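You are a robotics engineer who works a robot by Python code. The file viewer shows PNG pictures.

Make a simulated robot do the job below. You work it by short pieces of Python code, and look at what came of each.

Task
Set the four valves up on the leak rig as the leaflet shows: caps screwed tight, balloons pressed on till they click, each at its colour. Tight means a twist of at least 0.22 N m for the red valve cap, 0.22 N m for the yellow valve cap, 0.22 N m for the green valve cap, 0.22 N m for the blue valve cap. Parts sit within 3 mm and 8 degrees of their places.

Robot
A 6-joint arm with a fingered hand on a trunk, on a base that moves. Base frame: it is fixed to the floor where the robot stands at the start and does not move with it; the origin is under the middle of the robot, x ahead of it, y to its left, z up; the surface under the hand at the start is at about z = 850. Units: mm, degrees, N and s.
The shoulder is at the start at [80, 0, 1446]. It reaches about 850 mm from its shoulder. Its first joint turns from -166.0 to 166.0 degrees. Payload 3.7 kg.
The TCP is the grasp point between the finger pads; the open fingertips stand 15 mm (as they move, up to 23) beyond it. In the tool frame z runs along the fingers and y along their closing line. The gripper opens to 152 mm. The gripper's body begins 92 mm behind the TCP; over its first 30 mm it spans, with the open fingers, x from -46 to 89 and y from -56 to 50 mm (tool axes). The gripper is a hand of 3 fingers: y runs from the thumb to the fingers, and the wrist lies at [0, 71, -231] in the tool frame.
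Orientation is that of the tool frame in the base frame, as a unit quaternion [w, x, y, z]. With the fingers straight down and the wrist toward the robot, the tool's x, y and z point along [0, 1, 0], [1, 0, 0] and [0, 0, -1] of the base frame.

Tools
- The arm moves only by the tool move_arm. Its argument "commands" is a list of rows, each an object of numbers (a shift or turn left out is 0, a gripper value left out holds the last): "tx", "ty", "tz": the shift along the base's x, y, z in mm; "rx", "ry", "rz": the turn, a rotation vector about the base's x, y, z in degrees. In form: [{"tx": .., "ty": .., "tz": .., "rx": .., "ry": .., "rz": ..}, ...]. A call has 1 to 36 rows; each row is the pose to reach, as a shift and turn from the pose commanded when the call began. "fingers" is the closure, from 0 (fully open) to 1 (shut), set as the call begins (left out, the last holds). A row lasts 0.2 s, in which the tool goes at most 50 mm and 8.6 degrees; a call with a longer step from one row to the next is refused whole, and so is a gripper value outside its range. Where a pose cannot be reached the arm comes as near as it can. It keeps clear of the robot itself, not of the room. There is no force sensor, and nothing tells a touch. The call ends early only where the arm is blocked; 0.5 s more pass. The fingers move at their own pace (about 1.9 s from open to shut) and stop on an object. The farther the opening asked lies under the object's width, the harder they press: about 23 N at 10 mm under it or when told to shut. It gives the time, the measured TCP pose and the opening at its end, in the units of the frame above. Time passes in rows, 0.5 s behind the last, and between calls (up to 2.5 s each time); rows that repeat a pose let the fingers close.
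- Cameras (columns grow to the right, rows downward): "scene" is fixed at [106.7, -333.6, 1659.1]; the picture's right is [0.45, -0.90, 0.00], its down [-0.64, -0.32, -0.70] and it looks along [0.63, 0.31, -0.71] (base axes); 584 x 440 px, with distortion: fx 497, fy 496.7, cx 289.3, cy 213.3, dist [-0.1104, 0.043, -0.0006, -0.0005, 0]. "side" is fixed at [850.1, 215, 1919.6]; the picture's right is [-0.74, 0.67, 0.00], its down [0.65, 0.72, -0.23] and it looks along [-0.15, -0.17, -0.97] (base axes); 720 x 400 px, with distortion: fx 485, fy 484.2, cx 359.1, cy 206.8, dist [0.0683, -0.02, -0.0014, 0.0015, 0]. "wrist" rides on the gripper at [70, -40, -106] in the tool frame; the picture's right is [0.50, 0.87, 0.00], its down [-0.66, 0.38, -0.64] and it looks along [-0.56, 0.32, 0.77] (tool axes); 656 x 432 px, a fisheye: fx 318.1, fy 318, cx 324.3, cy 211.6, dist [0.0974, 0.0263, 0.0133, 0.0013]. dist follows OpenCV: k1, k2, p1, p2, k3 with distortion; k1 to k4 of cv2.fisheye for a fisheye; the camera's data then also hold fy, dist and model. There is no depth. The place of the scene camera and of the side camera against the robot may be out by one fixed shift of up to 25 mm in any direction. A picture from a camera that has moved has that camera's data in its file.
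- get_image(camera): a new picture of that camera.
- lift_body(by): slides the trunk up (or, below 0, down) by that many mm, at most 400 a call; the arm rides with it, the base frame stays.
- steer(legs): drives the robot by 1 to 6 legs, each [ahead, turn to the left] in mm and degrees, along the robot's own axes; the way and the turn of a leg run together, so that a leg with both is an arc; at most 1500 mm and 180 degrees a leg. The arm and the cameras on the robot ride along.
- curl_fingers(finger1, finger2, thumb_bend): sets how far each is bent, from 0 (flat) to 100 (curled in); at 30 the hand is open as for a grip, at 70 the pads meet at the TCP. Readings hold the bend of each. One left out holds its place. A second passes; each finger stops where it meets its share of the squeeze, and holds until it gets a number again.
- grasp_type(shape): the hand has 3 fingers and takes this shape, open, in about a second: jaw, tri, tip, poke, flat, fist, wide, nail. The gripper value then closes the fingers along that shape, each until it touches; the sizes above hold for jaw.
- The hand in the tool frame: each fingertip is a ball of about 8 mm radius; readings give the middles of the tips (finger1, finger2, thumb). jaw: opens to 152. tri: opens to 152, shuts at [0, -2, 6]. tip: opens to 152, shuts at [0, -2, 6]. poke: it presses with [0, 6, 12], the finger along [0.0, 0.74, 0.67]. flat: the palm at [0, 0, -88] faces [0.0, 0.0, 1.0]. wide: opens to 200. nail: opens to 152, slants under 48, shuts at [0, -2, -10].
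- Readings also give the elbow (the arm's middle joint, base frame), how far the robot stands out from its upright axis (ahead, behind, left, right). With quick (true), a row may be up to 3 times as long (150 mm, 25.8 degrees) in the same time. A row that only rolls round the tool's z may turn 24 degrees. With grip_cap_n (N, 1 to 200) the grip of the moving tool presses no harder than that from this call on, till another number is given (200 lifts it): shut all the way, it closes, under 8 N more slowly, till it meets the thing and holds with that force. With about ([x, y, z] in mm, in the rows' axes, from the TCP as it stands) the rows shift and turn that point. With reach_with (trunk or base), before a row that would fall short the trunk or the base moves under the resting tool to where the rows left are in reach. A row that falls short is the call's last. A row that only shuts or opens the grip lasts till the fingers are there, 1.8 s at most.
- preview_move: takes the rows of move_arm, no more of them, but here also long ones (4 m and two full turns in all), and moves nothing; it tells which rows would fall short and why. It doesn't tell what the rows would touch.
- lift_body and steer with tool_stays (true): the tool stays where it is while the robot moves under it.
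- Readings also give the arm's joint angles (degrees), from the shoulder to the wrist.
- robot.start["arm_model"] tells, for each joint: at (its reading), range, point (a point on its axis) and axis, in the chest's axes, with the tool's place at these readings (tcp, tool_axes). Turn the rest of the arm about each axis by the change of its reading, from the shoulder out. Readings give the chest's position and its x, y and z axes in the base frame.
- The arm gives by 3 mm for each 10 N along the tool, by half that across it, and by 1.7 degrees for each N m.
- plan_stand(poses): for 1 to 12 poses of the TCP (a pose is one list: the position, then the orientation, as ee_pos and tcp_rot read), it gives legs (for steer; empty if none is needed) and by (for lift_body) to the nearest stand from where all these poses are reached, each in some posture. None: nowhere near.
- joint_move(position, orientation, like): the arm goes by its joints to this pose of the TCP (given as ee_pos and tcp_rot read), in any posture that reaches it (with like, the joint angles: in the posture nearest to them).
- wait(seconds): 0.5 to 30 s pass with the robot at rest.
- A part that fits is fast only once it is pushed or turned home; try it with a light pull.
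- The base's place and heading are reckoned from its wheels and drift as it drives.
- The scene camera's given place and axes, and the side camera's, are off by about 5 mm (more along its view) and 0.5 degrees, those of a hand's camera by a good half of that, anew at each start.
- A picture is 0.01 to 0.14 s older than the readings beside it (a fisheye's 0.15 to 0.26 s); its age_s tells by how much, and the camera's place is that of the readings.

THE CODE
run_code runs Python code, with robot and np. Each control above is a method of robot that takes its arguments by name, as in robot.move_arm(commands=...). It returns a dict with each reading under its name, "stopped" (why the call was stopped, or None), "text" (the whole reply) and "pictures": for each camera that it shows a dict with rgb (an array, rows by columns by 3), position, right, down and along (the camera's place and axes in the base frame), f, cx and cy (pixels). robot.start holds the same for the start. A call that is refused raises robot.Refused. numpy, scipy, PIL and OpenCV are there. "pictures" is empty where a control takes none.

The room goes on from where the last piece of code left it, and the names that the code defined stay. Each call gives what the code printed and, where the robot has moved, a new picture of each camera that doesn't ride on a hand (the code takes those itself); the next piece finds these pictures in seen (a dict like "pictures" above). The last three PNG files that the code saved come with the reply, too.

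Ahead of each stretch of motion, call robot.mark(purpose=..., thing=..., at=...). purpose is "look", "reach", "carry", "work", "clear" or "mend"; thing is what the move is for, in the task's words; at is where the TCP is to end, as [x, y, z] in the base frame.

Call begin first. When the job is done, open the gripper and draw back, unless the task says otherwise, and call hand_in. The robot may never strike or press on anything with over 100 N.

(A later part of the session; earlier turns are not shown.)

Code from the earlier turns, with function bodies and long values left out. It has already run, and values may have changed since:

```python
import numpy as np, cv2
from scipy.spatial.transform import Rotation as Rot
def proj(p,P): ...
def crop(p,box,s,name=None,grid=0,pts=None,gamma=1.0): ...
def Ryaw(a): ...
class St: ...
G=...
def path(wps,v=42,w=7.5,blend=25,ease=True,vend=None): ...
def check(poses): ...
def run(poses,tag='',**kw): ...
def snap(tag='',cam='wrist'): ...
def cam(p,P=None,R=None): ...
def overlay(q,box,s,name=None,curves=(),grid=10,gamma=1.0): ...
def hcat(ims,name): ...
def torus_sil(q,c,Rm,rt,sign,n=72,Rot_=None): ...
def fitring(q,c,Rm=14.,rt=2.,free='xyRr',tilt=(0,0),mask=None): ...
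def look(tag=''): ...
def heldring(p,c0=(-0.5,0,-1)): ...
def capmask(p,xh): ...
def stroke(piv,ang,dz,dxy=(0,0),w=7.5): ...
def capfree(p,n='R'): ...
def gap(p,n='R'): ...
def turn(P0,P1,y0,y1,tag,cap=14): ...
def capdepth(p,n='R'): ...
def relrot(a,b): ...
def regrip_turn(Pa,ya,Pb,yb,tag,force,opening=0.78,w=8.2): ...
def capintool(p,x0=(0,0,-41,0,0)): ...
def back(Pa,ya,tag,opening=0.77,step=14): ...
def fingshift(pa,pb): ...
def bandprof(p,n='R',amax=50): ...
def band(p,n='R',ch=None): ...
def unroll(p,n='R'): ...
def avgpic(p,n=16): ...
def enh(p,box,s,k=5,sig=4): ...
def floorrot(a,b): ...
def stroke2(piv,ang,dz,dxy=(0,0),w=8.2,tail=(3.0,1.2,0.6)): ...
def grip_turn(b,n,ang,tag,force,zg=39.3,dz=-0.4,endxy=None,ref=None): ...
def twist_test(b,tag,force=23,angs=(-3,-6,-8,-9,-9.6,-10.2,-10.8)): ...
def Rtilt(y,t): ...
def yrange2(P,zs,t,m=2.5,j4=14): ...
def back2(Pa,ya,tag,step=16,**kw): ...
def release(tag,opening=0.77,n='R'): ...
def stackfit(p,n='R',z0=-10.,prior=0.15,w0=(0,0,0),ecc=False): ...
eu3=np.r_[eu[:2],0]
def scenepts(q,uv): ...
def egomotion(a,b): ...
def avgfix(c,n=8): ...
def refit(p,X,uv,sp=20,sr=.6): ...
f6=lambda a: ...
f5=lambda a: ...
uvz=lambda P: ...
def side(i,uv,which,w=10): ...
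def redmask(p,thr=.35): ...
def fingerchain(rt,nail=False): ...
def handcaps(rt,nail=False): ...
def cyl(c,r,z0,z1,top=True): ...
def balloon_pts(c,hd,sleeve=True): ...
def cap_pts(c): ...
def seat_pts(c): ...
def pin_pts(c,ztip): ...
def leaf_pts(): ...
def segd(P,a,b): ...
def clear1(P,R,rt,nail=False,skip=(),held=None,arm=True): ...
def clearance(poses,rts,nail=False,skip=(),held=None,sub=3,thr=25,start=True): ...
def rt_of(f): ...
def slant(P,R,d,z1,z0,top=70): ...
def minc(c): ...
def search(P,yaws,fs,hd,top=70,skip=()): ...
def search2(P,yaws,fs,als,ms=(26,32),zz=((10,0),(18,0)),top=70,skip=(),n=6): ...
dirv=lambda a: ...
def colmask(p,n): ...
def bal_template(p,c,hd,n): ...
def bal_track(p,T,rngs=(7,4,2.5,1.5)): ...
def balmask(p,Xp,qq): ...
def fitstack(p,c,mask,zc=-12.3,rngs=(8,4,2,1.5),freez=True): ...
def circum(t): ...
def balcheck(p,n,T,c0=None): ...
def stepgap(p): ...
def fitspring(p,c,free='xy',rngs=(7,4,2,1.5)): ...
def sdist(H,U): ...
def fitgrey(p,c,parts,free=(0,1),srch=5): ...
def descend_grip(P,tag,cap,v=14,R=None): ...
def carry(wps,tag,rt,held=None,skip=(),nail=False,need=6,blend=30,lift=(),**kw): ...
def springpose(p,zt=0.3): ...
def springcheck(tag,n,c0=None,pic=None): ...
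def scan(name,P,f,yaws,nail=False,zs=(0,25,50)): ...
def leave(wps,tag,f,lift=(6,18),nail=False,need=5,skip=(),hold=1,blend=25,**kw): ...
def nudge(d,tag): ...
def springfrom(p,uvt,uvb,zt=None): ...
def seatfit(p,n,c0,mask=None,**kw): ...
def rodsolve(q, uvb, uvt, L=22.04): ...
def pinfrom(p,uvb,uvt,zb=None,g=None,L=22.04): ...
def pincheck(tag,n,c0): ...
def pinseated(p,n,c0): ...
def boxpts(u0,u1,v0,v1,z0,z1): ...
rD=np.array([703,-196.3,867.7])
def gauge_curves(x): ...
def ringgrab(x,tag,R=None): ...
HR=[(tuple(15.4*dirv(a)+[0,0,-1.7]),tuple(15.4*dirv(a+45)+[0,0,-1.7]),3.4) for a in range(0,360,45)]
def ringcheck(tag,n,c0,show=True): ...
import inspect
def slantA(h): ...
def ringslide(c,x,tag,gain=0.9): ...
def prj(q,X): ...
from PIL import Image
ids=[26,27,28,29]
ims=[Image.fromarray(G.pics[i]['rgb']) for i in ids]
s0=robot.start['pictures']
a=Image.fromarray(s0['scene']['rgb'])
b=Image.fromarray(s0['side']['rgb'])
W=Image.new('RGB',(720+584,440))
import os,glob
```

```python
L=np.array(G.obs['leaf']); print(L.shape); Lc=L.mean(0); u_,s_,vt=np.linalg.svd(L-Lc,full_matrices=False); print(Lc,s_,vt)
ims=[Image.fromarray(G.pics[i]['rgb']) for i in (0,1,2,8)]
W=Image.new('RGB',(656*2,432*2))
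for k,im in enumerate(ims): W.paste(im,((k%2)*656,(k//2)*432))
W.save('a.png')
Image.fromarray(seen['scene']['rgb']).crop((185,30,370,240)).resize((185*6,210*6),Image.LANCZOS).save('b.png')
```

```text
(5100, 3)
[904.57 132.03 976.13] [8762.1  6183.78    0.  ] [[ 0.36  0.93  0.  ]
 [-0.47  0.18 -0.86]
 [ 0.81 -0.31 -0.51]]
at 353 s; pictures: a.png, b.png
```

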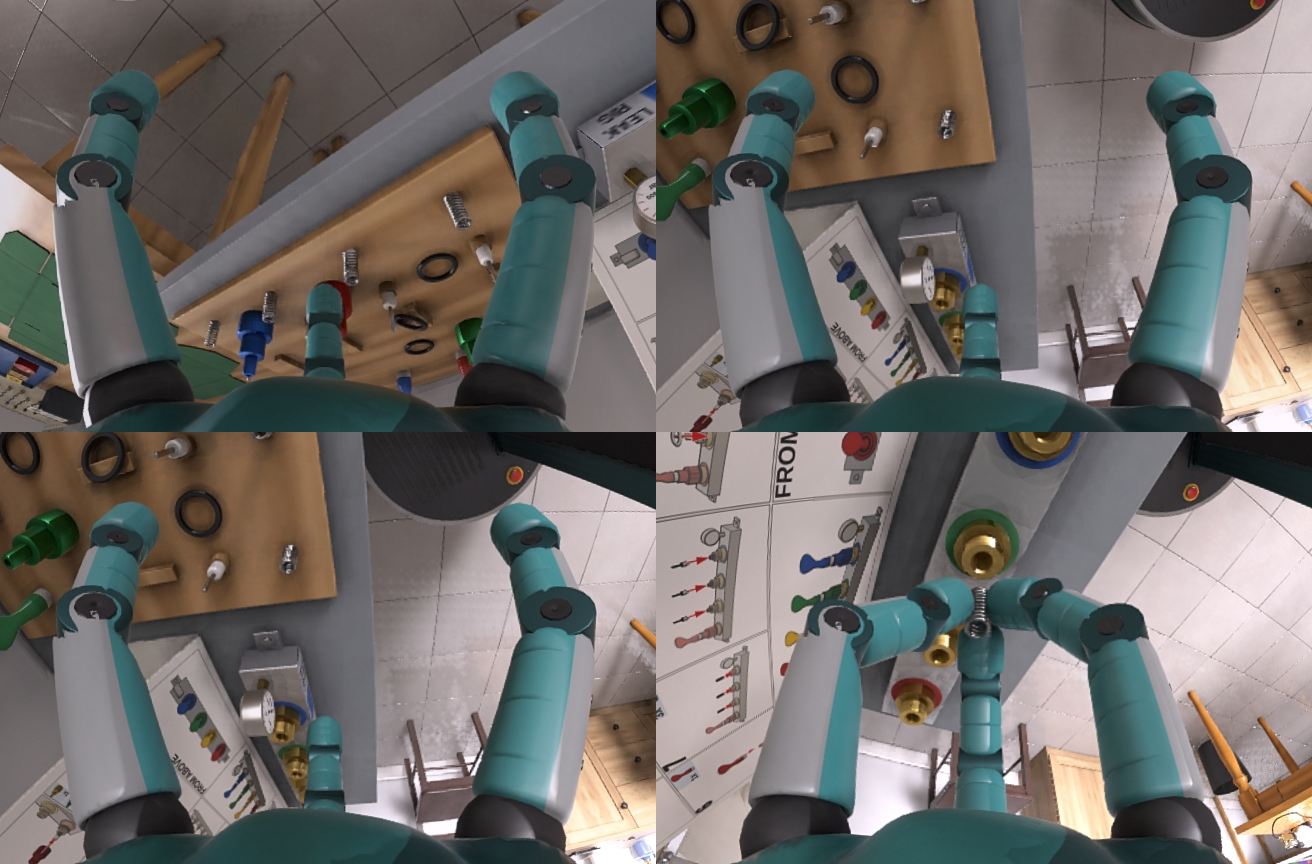

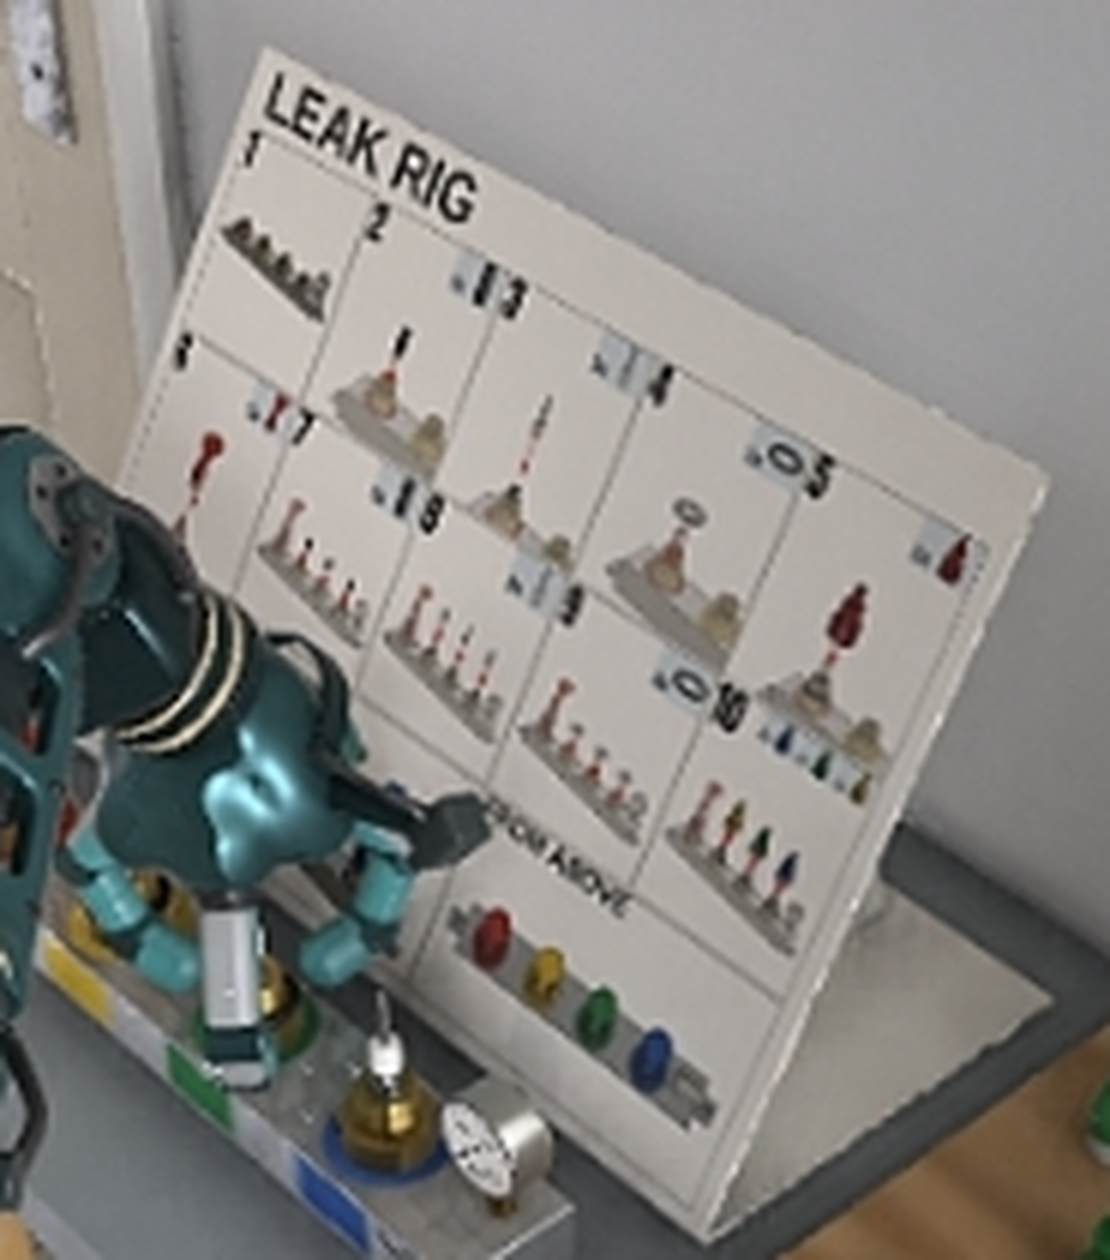

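```python
def Rtilt(a,yaw): return Rot.from_rotvec(np.radians(a)*np.array(eu3)/np.linalg.norm(eu3)).as_matrix()@Ryaw(yaw)
rDv=np.array(rD,float)
for a in (22,24.5,26.7):
  for yaw in (120,123,126,129):
    R=Rtilt(a,yaw); P=rDv+R@[0,0,2.5]
    m=check([(P-R@[0,0,s],R) for s in (40,20,0)])
    print(a,yaw,np.round(m,1).tolist() if np.ndim(m)==1 else np.round(m.min(1),1),clearance([(P-R@[0,0,s],R) for s in (40,20,8,0)],rt_of(.72),True,(),thr=12,start=False))
```

```text
22 120 [12.0, 13.0, 14.0] {'blk2': (7.3, 'f13', 2)}
22 123 [9.0, 9.0, 10.0] {'blk2': (8.0, 'f13', 2)}
22 126 [5.0, 6.0, 6.0] {'blk2': (8.7, 'f13', 2)}
22 129 [2.0, 2.0, 2.0] {'blk2': (8.1, 'th3', 2)}
24.5 120 [11.0, 12.0, 12.0] {'blk2': (7.3, 'f13', 2)}
24.5 123 [8.0, 8.0, 8.0] {'blk2': (8.0, 'f13', 2)}
24.5 126 [4.0, 4.0, 5.0] {'blk2': (8.7, 'f13', 2)}
24.5 129 [1.0, 1.0, 1.0] {'blk2': (8.1, 'th3', 2)}
26.7 120 [10.0, 11.0, 11.0] {'blk2': (7.3, 'f13', 2)}
26.7 123 [7.0, 7.0, 7.0] {'blk2': (7.9, 'f13', 2)}
26.7 126 [3.0, 3.0, 3.0] {'blk2': (8.7, 'f13', 2)}
26.7 129 [-0.0, -1.0, -1.0] {'blk2': (8.0, 'th3', 2)}
at 353 s; pictures: none, as the robot has not moved
```

```python
RD=Rtilt(26,123); PD=rDv+RD@[0,0,2.5]; P0=G.P.copy()
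wps=[(P0+[0,0,80],G.R),(np.array([728,40,985.]),Rtilt(4,140)),(np.array([700,-120,970.]),Rtilt(20,126)),(PD-RD@[0,0,65],RD),(PD-RD@[0,0,10],RD)]
ps=path(wps,blend=25); c_=clearance(ps[1:],rt_of(.71),True,(),thr=22,start=False); print(len(ps),check(ps).min(),c_); print(np.round([q_[0] for q_ in ps],0).tolist())
assert minc(c_)>6 and check(ps).min()>4
robot.mark(purpose='reach',thing='O-ring for the blue seat',at=PD.tolist())
run(ps,'to ringD',fingers=0.71)
p=look('at ringD'); q=cam(p)
hcat([overlay(q,(232,85,418,270),5,None,[],gamma=.7)],'a.png')
```

```text
14 7.0 {'blk2': (14.9, 'f13', 11), 'pinG': (18.9, 'f23', 0), 'hold1': (20.5, 'f13', 11)}
[[759.0, 151.0, 909.0], [758.0, 151.0, 949.0], [751.0, 123.0, 973.0], [740.0, 85.0, 979.0], [730.0, 46.0, 983.0], [722.0, 7.0, 982.0], [715.0, -33.0, 978.0], [708.0, -72.0, 974.0], [702.0, -112.0, 970.0], [698.0, -150.0, 957.0], [696.0, -186.0, 940.0], [695.0, -215.0, 915.0], [700.0, -205.0, 887.0], [702.0, -199.0, 874.0]]
to ringD t=356.0 cmd=[ 701.8 -199.4  874.4] yaw=123.0 meas-cmd=[ 1.7  0.5 -0.5] drot=[-0.01, 0.36, 0.23] open=44.0 stopped=None
    j [53.4, 13.0, 0.0, 79.8, 13.5, -64.8, -164.3] tips [[26.5, 15.0, -10.5], [-25.9, 15.1, -10.4], [-0.6, -29.8, -9.7]] bend [63.0, 63.0, 49.0] zs 1447.2
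   rest rd-cmd [ 1.67  0.47 -0.24] [-0.12  0.32  0.21] fk-cmd [2.66 0.08 1.51] open 44.0 [[26.5, 15.0, -10.5], [-25.9, 15.1, -10.4], [-0.6, -29.8, -9.7]]
pic 155 wrist at ringD
at 356 s; pictures: scene, side, a.png
```

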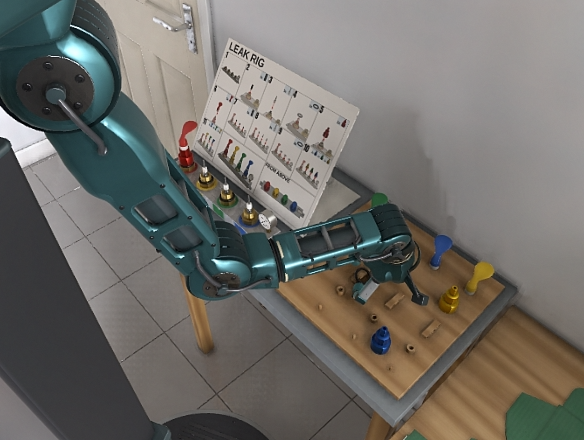

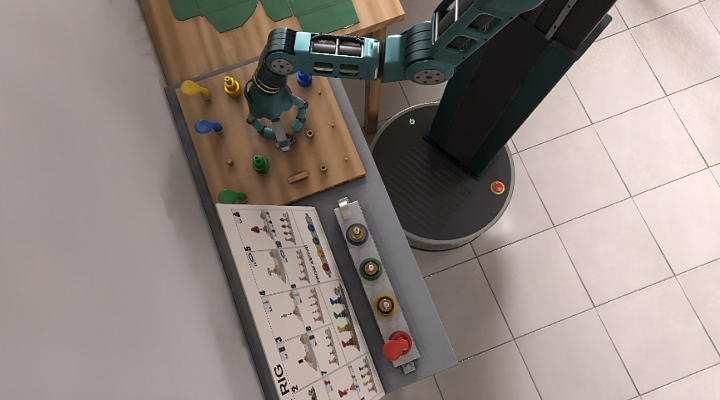

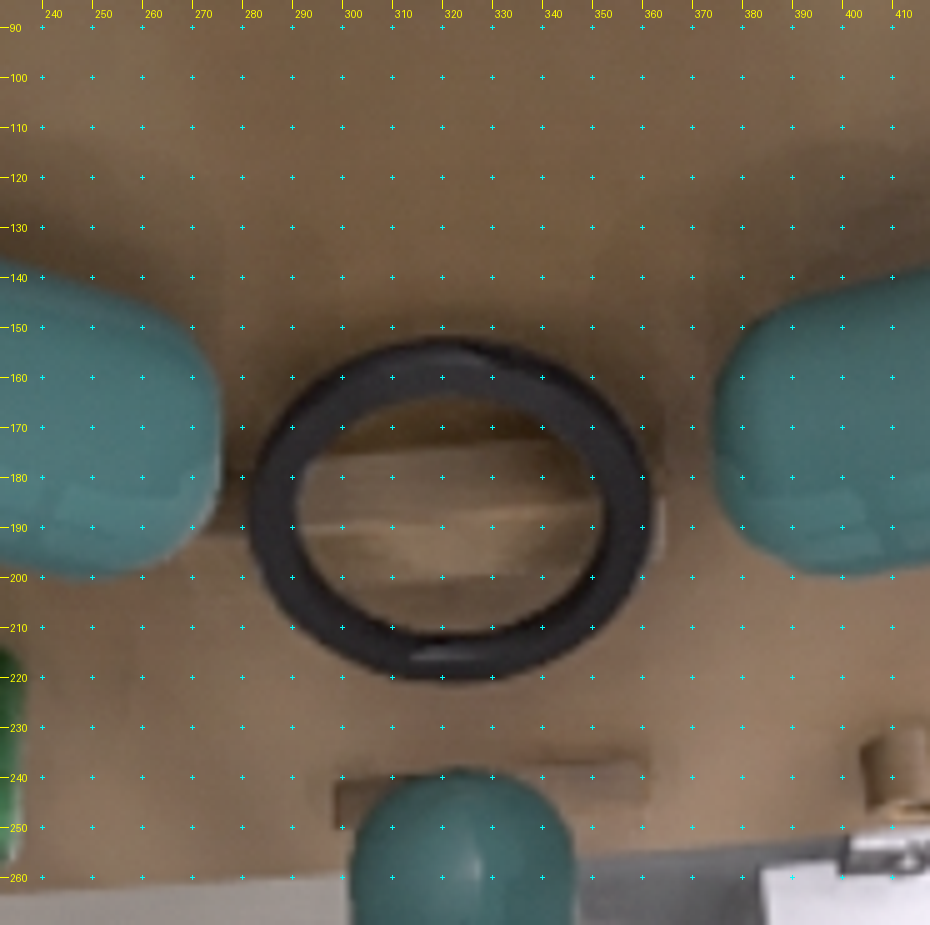

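```python
res_=fitring(q,rDv,15.4,2.42,free='xyzab',tilt=(25,-9.5)); xD=res_[0]; print(res_)
QD=Rot.from_rotvec(np.radians([xD[5],xD[6],0])).as_matrix(); 
print('in tool',G.R.T@(xD[:3]-G.P),'axis in tool',G.R.T@QD[:,2])
print(heldring(p,c0=(0,0,7))[0:2],heldring(p,c0=(0,0,7))[4:])
hcat([overlay(q,(232,85,418,270),5,None,[torus_sil(q,xD[:3],15.4,2.42,-1,72,QD),torus_sil(q,xD[:3],15.4,2.42,1,72,QD)],gamma=.7)],'a.png')
```

```text
(array([ 703.14, -197.28,  869.35,   15.4 ,    2.42,   25.33,   -9.75]), 0.21076023111722084, 137)
in tool [-0.23 -0.42  5.64] axis in tool [ 0.02 -0.01 -1.  ]
(array([ 1.25, -1.37,  3.78]), array([ 0.24, -0.14,  0.96])) (0.6287296777862306, 84)
at 356 s; pictures: a.png
```

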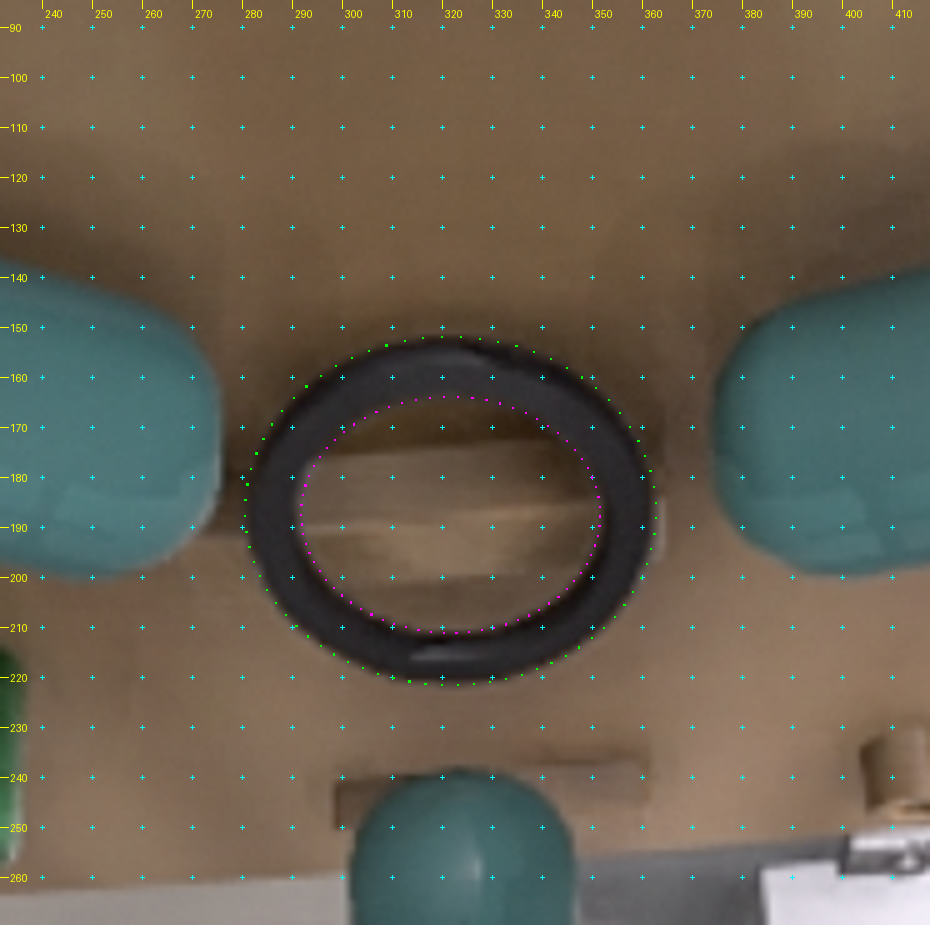

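```python
dt=G.R.T@(xD[:3]-G.P)-np.array([0.2,-0.1,-2.3]); d=G.R@dt
run([(G.P+d*.45,G.R),(G.P+d*.85,G.R),(G.P+d,G.R)],'ringD in')
p=look('ringD in'); q=cam(p)
res_=fitring(q,G.P+G.R@[0,0,-2.3],15.4,2.42,free='xyzab',tilt=(25,-9.5)); xD=res_[0]; print(res_)
QD=Rot.from_rotvec(np.radians([xD[5],xD[6],0])).as_matrix(); 
print('in tool',G.R.T@(xD[:3]-G.P),'axis in tool',G.R.T@QD[:,2])
hcat([overlay(q,(232,85,418,270),5,None,[torus_sil(q,xD[:3],15.4,2.42,-1,72,QD),torus_sil(q,xD[:3],15.4,2.42,1,72,QD)],gamma=.7)],'a.png')
```

```text
ringD in t=357.5 cmd=[ 703.6 -196.2  867.4] yaw=123.0 meas-cmd=[ 1.2 -2.6  1.8] drot=[-0.27, 0.05, 0.14] open=43.4 stopped=None
    j [53.2, 12.9, 0.0, 78.9, 13.4, -63.3, -164.4] tips [[26.5, 15.0, -10.5], [-25.9, 15.1, -10.4], [0.0, -28.5, -10.7]] bend [63.0, 63.0, 50.0] zs 1448.0
   rest rd-cmd [ 1.   -2.63  2.12] [-0.27  0.05  0.14] fk-cmd [ 2.1  -2.72  2.96] open 43.4 [[26.5, 15.0, -10.5], [-25.9, 15.1, -10.4], [-0.3, -29.2, -9.8]]
pic 156 wrist ringD in
(array([ 703.86, -194.21,  866.76,   15.4 ,    2.42,   26.23,   -9.85]), 0.21624938204376948, 142)
in tool [-0.91  1.23  1.4 ] axis in tool [ 0.03 -0.02 -1.  ]
at 358 s; pictures: scene, side, a.png
```

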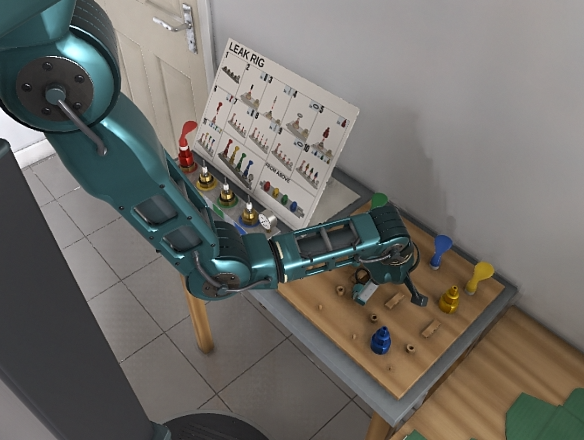

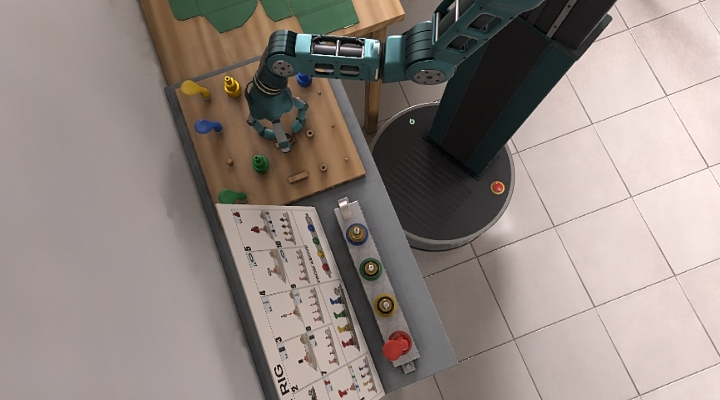

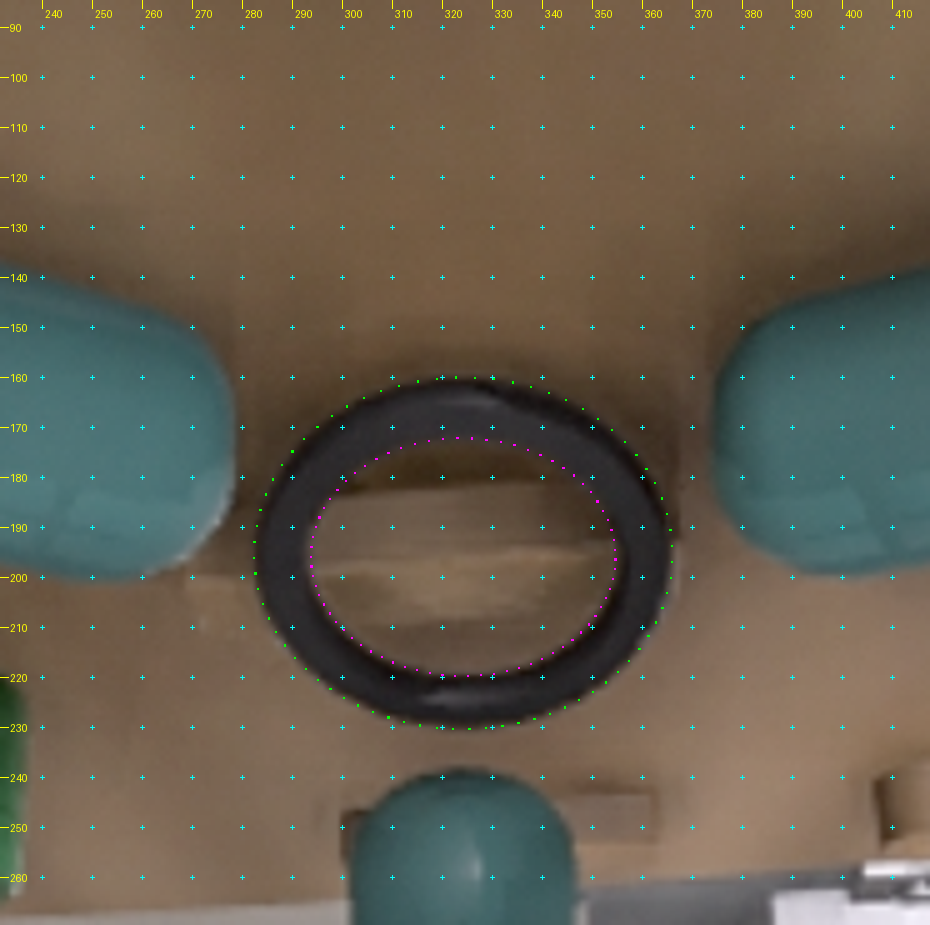

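```python
import types
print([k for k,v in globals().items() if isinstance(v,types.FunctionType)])
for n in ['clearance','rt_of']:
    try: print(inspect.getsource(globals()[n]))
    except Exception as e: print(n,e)
Image.fromarray(p['rgb']).resize((1312,864),Image.LANCZOS).save('a.png')
```

```text
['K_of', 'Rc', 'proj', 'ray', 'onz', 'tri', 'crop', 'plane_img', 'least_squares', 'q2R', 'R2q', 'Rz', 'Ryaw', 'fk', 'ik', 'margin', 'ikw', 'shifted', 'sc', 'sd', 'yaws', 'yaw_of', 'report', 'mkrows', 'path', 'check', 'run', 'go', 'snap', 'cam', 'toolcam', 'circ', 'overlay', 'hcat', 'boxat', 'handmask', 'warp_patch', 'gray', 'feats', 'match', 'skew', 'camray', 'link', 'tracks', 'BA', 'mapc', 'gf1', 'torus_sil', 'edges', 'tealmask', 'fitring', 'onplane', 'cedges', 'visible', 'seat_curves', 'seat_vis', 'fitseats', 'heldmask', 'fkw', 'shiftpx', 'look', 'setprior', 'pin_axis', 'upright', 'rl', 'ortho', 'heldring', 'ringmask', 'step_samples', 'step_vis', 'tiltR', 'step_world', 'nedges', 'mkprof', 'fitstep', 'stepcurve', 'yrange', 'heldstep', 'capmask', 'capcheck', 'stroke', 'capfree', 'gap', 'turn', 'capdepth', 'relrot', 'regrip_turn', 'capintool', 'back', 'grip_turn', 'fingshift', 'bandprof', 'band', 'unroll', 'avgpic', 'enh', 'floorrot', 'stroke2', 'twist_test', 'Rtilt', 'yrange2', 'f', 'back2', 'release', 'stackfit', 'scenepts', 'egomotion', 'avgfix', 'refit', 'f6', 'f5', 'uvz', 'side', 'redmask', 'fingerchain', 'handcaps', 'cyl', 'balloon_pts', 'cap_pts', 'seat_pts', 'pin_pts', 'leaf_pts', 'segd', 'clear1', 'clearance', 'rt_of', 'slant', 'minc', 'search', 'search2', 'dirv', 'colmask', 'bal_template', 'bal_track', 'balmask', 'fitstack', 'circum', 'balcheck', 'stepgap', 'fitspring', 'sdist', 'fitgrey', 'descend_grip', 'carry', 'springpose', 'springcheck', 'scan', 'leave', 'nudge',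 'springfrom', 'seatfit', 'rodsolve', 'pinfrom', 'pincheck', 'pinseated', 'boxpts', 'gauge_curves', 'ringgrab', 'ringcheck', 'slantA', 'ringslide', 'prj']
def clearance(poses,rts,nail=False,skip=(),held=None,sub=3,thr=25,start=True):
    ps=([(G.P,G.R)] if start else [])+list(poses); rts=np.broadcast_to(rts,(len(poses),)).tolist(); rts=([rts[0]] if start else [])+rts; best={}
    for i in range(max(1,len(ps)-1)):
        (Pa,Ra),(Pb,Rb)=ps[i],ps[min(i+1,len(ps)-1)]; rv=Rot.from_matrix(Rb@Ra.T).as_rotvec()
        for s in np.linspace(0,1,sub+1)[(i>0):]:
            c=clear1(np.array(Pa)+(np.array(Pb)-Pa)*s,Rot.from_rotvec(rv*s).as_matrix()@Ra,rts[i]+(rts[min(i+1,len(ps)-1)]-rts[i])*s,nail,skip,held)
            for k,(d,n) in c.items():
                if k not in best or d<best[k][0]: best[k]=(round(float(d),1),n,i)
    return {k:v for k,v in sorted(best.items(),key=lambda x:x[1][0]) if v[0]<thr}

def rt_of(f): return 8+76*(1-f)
at 358 s; pictures: a.png
```

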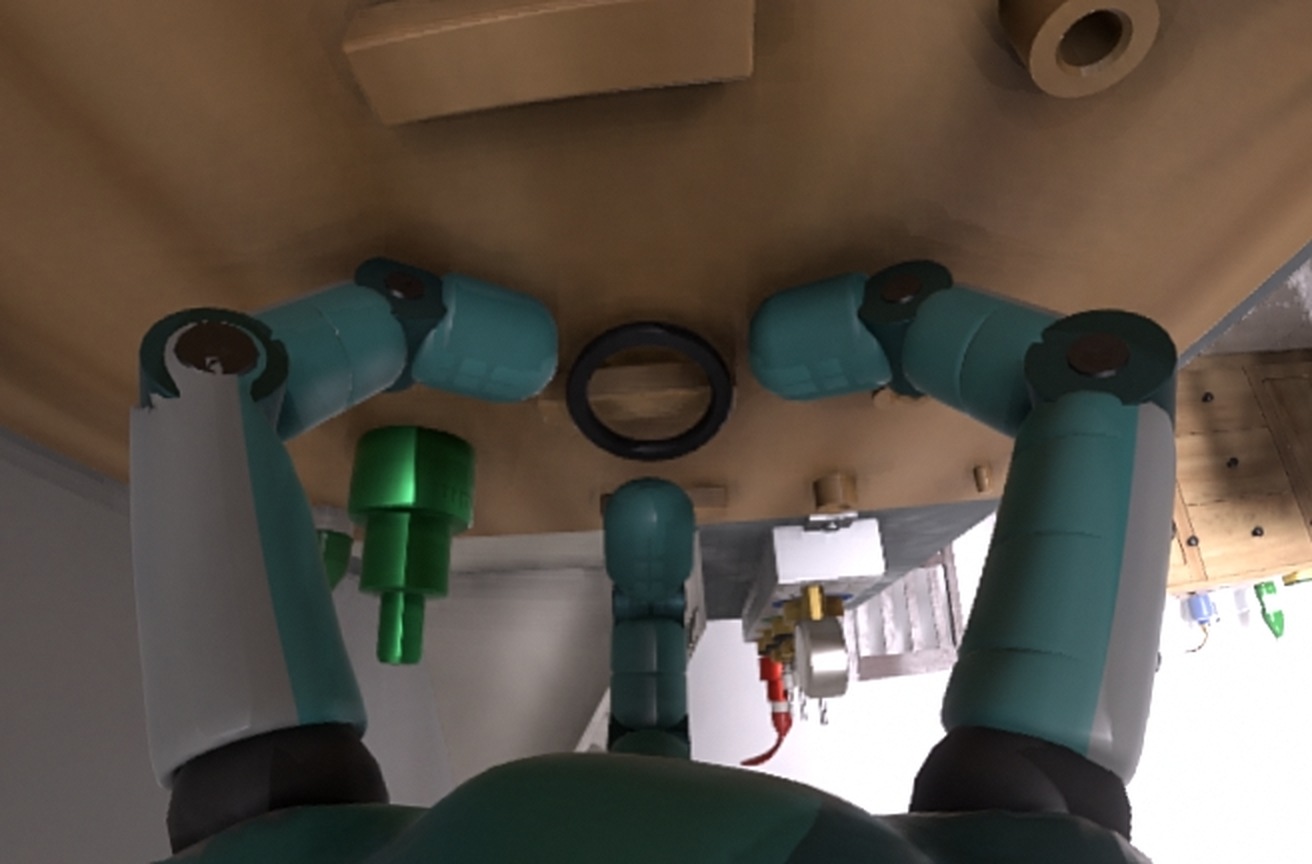

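```python
Rn=Rtilt(20,126.5); ring_rd=np.array([704.85,-196.8,869.0]); Pn=ring_rd+Rn@[0,0,3.3]-np.array([1.3,-1.2,1.0]); print(Pn,G.P)
rv=Rot.from_matrix(Rn@G.R.T).as_rotvec(); R0_=G.R.copy(); P0=G.P.copy()
rows=[(P0+(Pn-P0)*a+[0,0,z],Rot.from_rotvec(rv*b).as_matrix()@R0_) for a,b,z in ((0,.45,1.0),(.45,.85,0.5),(.85,1,0),(1,1,0))]
print(check(rows))
robot.mark(purpose='reach',thing='O-ring for the blue seat',at=Pn.tolist())
run(rows,'ringD in2')
p=look('ringD in2'); q=cam(p)
res_=fitring(q,G.P+G.R@[0,0,-3.3],15.4,2.42,free='xyzab',tilt=(26,-9.8)); xD=res_[0]; print(res_)
QD=Rot.from_rotvec(np.radians([xD[5],xD[6],0])).as_matrix(); 
print('in tool',G.R.T@(xD[:3]-G.P),'axis in tool',G.R.T@QD[:,2])
hcat([overlay(q,(232,85,418,270),5,None,[torus_sil(q,xD[:3],15.4,2.42,-1,72,QD),torus_sil(q,xD[:3],15.4,2.42,1,72,QD)],gamma=.7)],'a.png')
```

```text
[ 703.95 -194.54  864.9 ] [ 703.6  -196.17  867.38]
[7. 7. 7. 7.]
ringD in2 t=359.3 cmd=[ 704.  -194.5  864.9] yaw=126.5 meas-cmd=[ 1.9 -1.9  3.2] drot=[-0.08, -0.08, -0.09] open=43.9 stopped=None
    j [50.3, 10.9, 0.0, 82.2, 9.2, -61.2, -165.2] tips [[26.5, 15.0, -10.5], [-25.9, 15.1, -10.4], [0.1, -30.5, -10.4]] bend [63.0, 63.0, 50.0] zs 1447.5
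   rest rd-cmd [ 2.15 -1.96  2.9 ] [-0.08 -0.08 -0.09] fk-cmd [ 2.86 -2.46  3.76] open 43.9 [[26.5, 15.0, -10.5], [-25.9, 15.1, -10.4], [0.1, -30.5, -10.4]]
pic 157 wrist ringD in2
(array([ 702.91, -194.63,  866.01,   15.4 ,    2.42,   25.71,   -9.59]), 0.1828541832605706, 135)
in tool [ 0.54  0.77 -1.19] axis in tool [ 0.11 -0.07 -0.99]
at 360 s; pictures: scene, side, a.png
```

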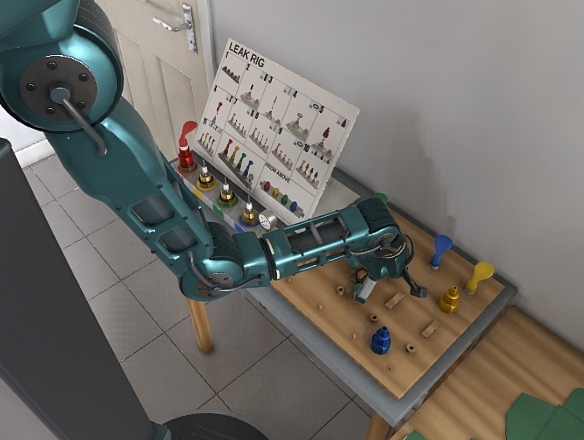

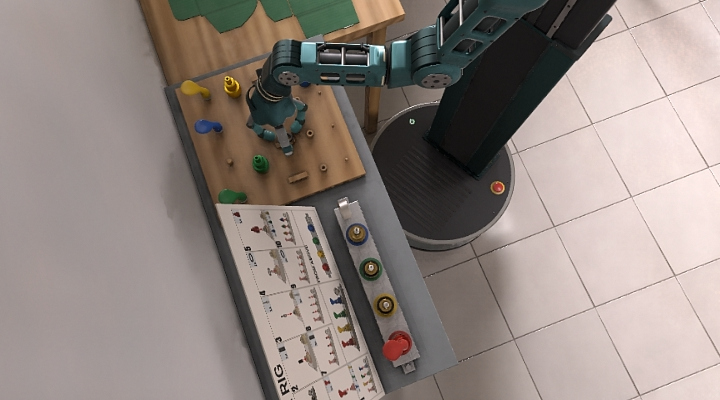

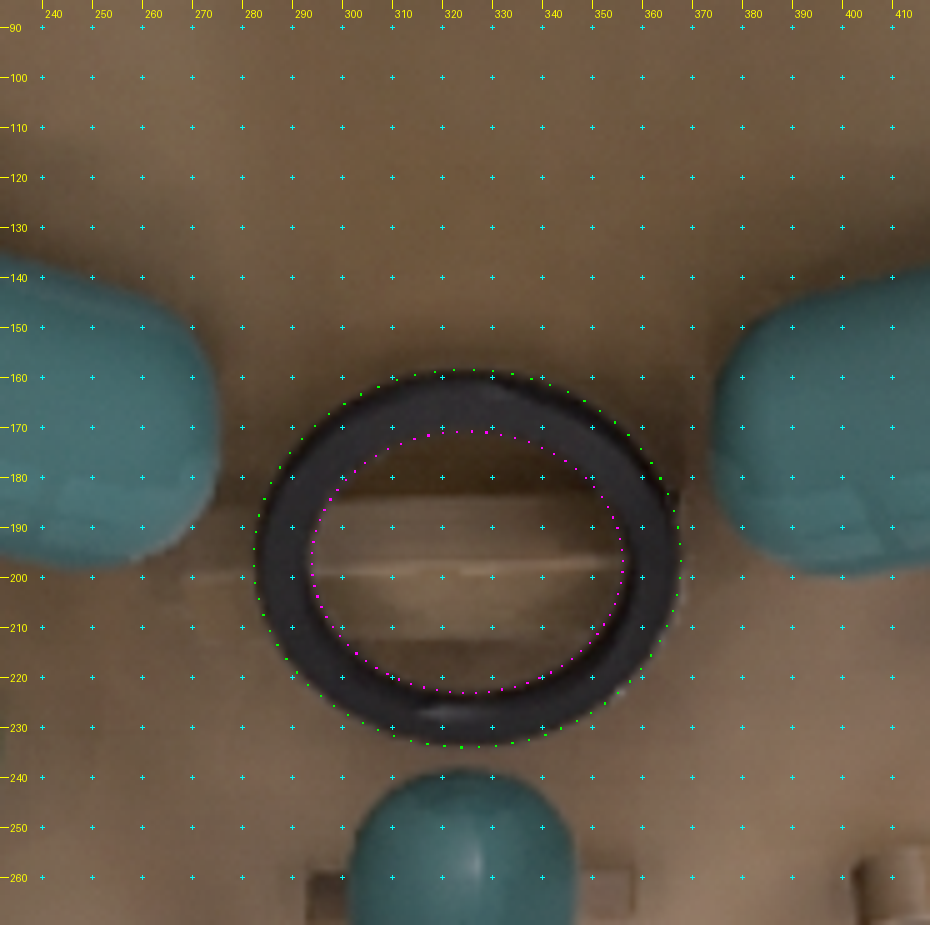

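```python
run([(G.P.copy(),G.R)],'ringD grip',fingers=1.0,grip_cap_n=5); p=look('ringD grip'); q=cam(p)
res_=fitring(q,G.P+G.R@[0,0,-2.3],15.4,2.42,free='xyzab',tilt=(23,-8.5)); xD=res_[0]; print(res_)
QD=Rot.from_rotvec(np.radians([xD[5],xD[6],0])).as_matrix(); 
print('in tool',G.R.T@(xD[:3]-G.P),'axis in tool',G.R.T@QD[:,2])
hcat([overlay(q,(232,85,418,270),5,None,[torus_sil(q,xD[:3],15.4,2.42,-1,72,QD),torus_sil(q,xD[:3],15.4,2.42,1,72,QD)],gamma=.7)],'a.png')
```

```text
ringD grip t=361.3 cmd=[ 704.  -194.5  864.9] yaw=126.5 meas-cmd=[ 0.2 -1.8  1.2] drot=[0.01, 0.08, -0.17] open=30.5 stopped=None
    j [50.2, 10.8, 0.0, 82.1, 9.1, -61.1, -165.2] tips [[19.3, 10.8, -10.2], [-19.6, 10.6, -10.6], [0.2, -23.7, -10.8]] bend [69.0, 68.0, 53.0] zs 1447.5
   rest rd-cmd [ 0.35 -1.86  1.3 ] [ 0.01  0.08 -0.17] fk-cmd [ 1.79 -1.09  2.32] open 30.5 [[19.3, 10.8, -10.2], [-19.6, 10.6, -10.6], [0.2, -23.7, -10.8]]
pic 158 wrist ringD grip
(array([ 703.57, -196.39,  867.66,   15.4 ,    2.42,   25.63,   -8.72]), 0.18855482777747726, 99)
in tool [ 0.51 -0.68 -3.23] axis in tool [ 0.09 -0.08 -0.99]
at 362 s; pictures: scene, side, a.png
```

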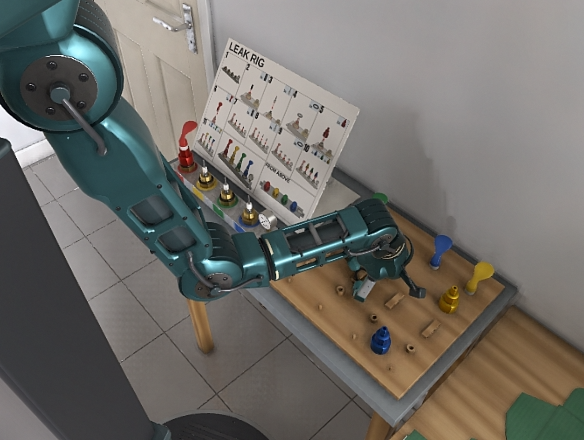

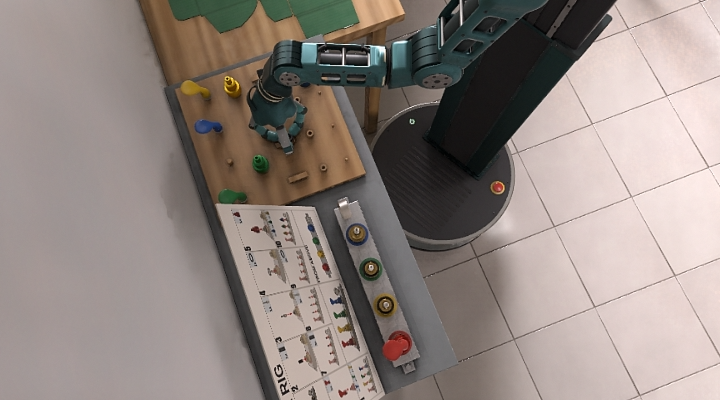

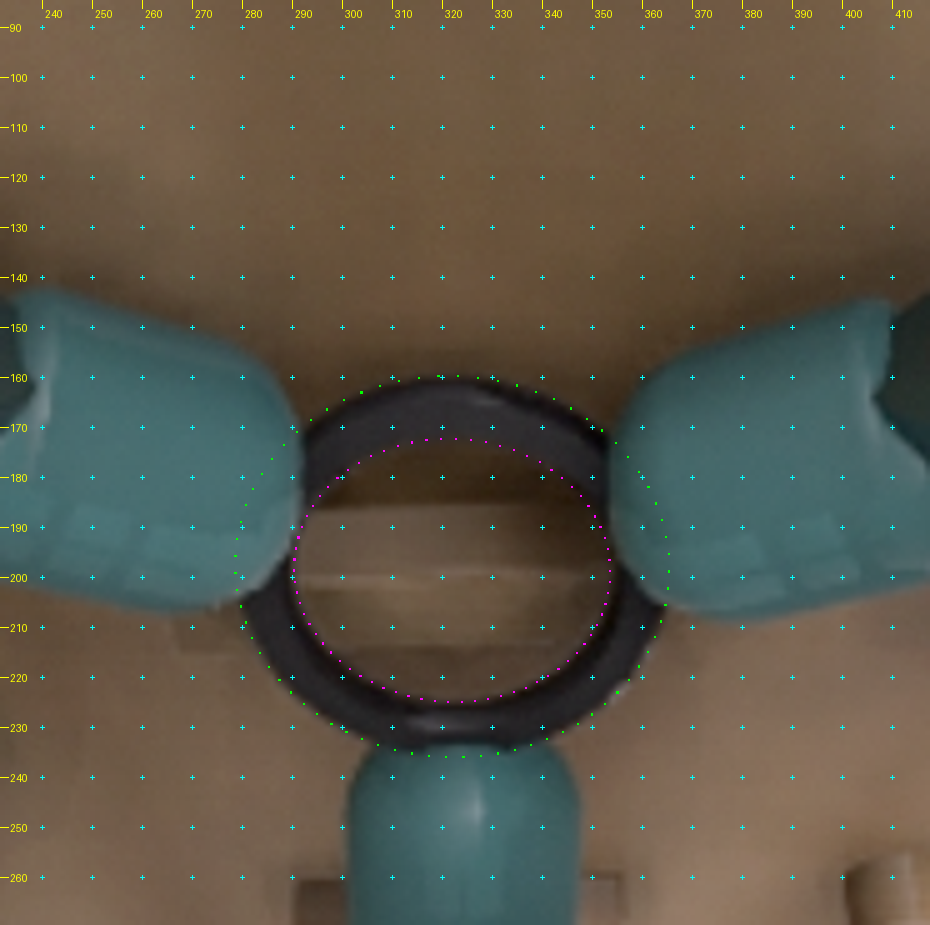

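```python
sB=np.array(G.seat['B'],float)
robot.mark(purpose='carry',thing='O-ring onto the blue seat',at=(sB+[0,0,-13]).tolist())
P0=G.P.copy()
run([(P0+[0,0,8],G.R),(P0+[0,0,16],G.R),(P0+[0,0,25],Rtilt(18,127)),(P0+[0,0,36],Rtilt(14,128))],'ringD lift')
p=snap('ringD lift'); q=cam(p)
rb,ra,xx,Q,e,k=heldring(p); print(rb,ra,e,k,G.last['opening'] if hasattr(G,'last') else '')
hcat([overlay(q,(232,85,418,270),5,None,[torus_sil(q,xx[:3],15.4,2.42,-1,72,Q),torus_sil(q,xx[:3],15.4,2.42,1,72,Q)],gamma=.7)],'a.png')
```

```text
ringD lift t=363.0 cmd=[ 704.  -194.5  900.9] yaw=128.0 meas-cmd=[ 1.8 -0.6  0.9] drot=[0.18, -0.07, 0.11] open=30.5 stopped=None
    j [47.0, 9.4, 0.0, 92.2, 3.0, -67.5, -163.4] tips [[19.3, 10.8, -10.2], [-19.6, 10.6, -10.6], [0.2, -23.7, -10.8]] bend [69.0, 68.0, 53.0] zs 1446.7
pic 159 wrist ringD lift
[ 0.77 -0.81 -3.45] [-0.12  0.09  0.99] 0.16912281740323187 97 30.5
at 363 s; pictures: scene, side, a.png
```

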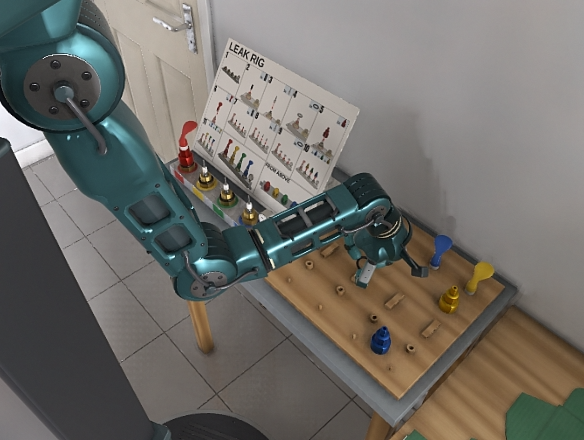

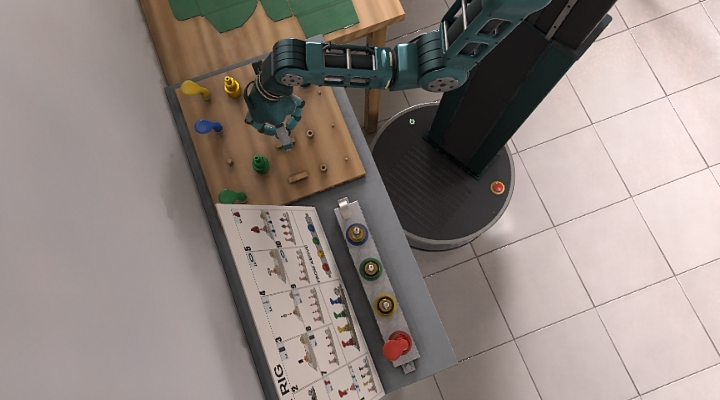

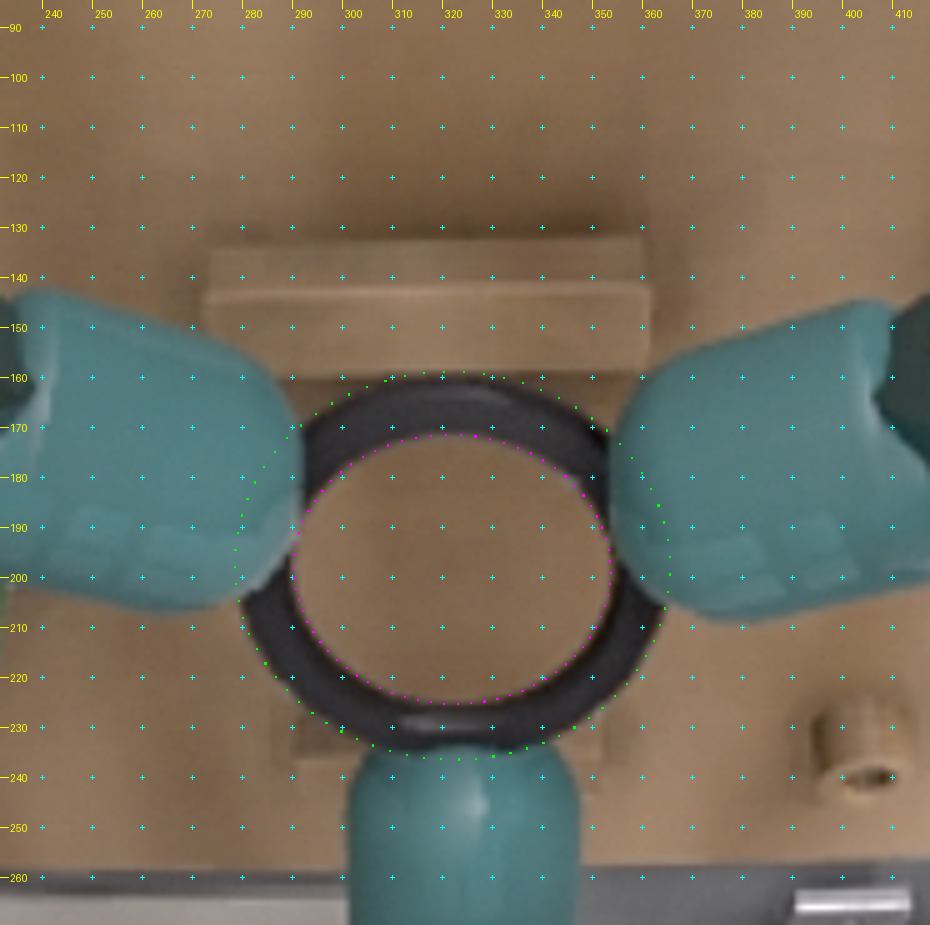

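```python
def Rlevel(yaw,ra,frac=1.0):
    R=Ryaw(yaw); a=R@np.array(ra); a=a/np.linalg.norm(a)*np.sign(-a[2]); t=np.array([0,0,-1.]); v=np.cross(a,t); ang=np.arcsin(np.linalg.norm(v)); v/=np.linalg.norm(v)
    return Rot.from_rotvec(v*ang*frac).as_matrix()@R
for fr in (0,.5,1):
  for yaw in (136,142,148,154):
    R=Rlevel(yaw,ra,fr); P=sB+[0,0,-13]-R@rb
    pp=[(P+[0,0,z],R) for z in (70,40,20,0)]
    print(fr,yaw,check(pp).min(),clearance(pp,rt_of(.72),True,('seatB','sprB','pinB'),thr=14,start=False))
```

```text
0 136 23.0 {'pinG': (-0.2, 'f21', 2), 'sprG': (2.6, 'f22', 2), 'seatG': (3.1, 'f22', 2)}
0 142 26.0 {'pinG': (4.5, 'f21', 2), 'seatG': (5.8, 'f22', 2), 'sprG': (6.3, 'f22', 2)}
0 148 29.0 {'seatG': (9.9, 'f22', 2), 'pinG': (10.6, 'f21', 2), 'sprG': (11.3, 'f22', 2), 'gauge': (11.8, 'f13', 2)}
0 154 28.0 {'gauge': (8.6, 'f13', 2)}
0.5 136 22.0 {'pinG': (-4.8, 'f21', 2), 'sprG': (-1.1, 'f22', 2), 'seatG': (-0.1, 'f22', 2)}
0.5 142 25.0 {'pinG': (1.6, 'f21', 2), 'seatG': (3.2, 'f22', 2), 'sprG': (3.7, 'f22', 2)}
0.5 148 28.0 {'seatG': (7.7, 'f22', 2), 'pinG': (8.8, 'f21', 2), 'sprG': (9.5, 'f22', 2), 'gauge': (12.2, 'f13', 2)}
0.5 154 30.0 {'gauge': (9.1, 'f13', 2), 'seatG': (12.4, 'f22', 2)}
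1 136 21.0 {'pinG': (-6.5, 'f21', 2), 'sprG': (-4.4, 'f22', 2), 'seatG': (-3.5, 'f22', 2)}
1 142 24.0 {'seatG': (0.5, 'f22', 2), 'pinG': (0.9, 'f21', 2), 'sprG': (1.5, 'f22', 2)}
1 148 28.0 {'seatG': (5.9, 'f22', 2), 'sprG': (8.4, 'f22', 2), 'pinG': (8.6, 'f21', 2), 'gauge': (12.7, 'f13', 2)}
1 154 31.0 {'gauge': (9.7, 'f13', 2), 'seatG': (10.5, 'f22', 2)}
at 363 s; pictures: none, as the robot has not moved
```

```python
RB=Rlevel(151,ra,.6); off=RB@rb
wps=[(np.array([706,-150,975.]),Rtilt(4,134)),(np.array([716,10,985.]),RB),(sB+[0,0,76]-off,RB),(sB+[0,0,33]-off,RB)]
carry(wps,'ringD to B',23,HR,nail=True,blend=22,need=6)
p,c,rb,ra,x=ringcheck('ring over B','B',sB)
```

```text
10 joint margin 10.0 {'pinB': (8.1, 'held', 9), 'sprB': (19.0, 'held', 9), 'gauge': (21.3, 'f13', 9)}
ringD to B t=365.5 cmd=[730.2  77.1 932.8] yaw=151.0 meas-cmd=[ 0.7 -0.7  0.1] drot=[0.03, 0.32, -0.29] open=29.6 stopped=None
    j [-11.1, 3.7, 0.0, 104.6, -33.3, -80.7, -136.5] tips [[19.3, 10.8, -10.2], [-19.6, 10.6, -10.6], [0.2, -23.7, -10.8]] bend [69.0, 68.0, 53.0] zs 1446.7
   rest rd-cmd [ 0.39 -0.86  0.33] [-0.06  0.27 -0.19] fk-cmd [ 1.43 -0.64 -0.62] open 29.6 [[19.3, 10.8, -10.2], [-19.6, 10.6, -10.6], [0.2, -23.7, -10.8]]
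pic 160 wrist ring over B
 seat [730.96  75.52 905.81] (0.23, 114)
 ring in tool [ 0.68 -0.85 -2.91] 0.24 97 tilt [ 2.5 -0.9] ring - seat [-0.38  0.8  29.96]
at 366 s; pictures: scene, side, a.png
```

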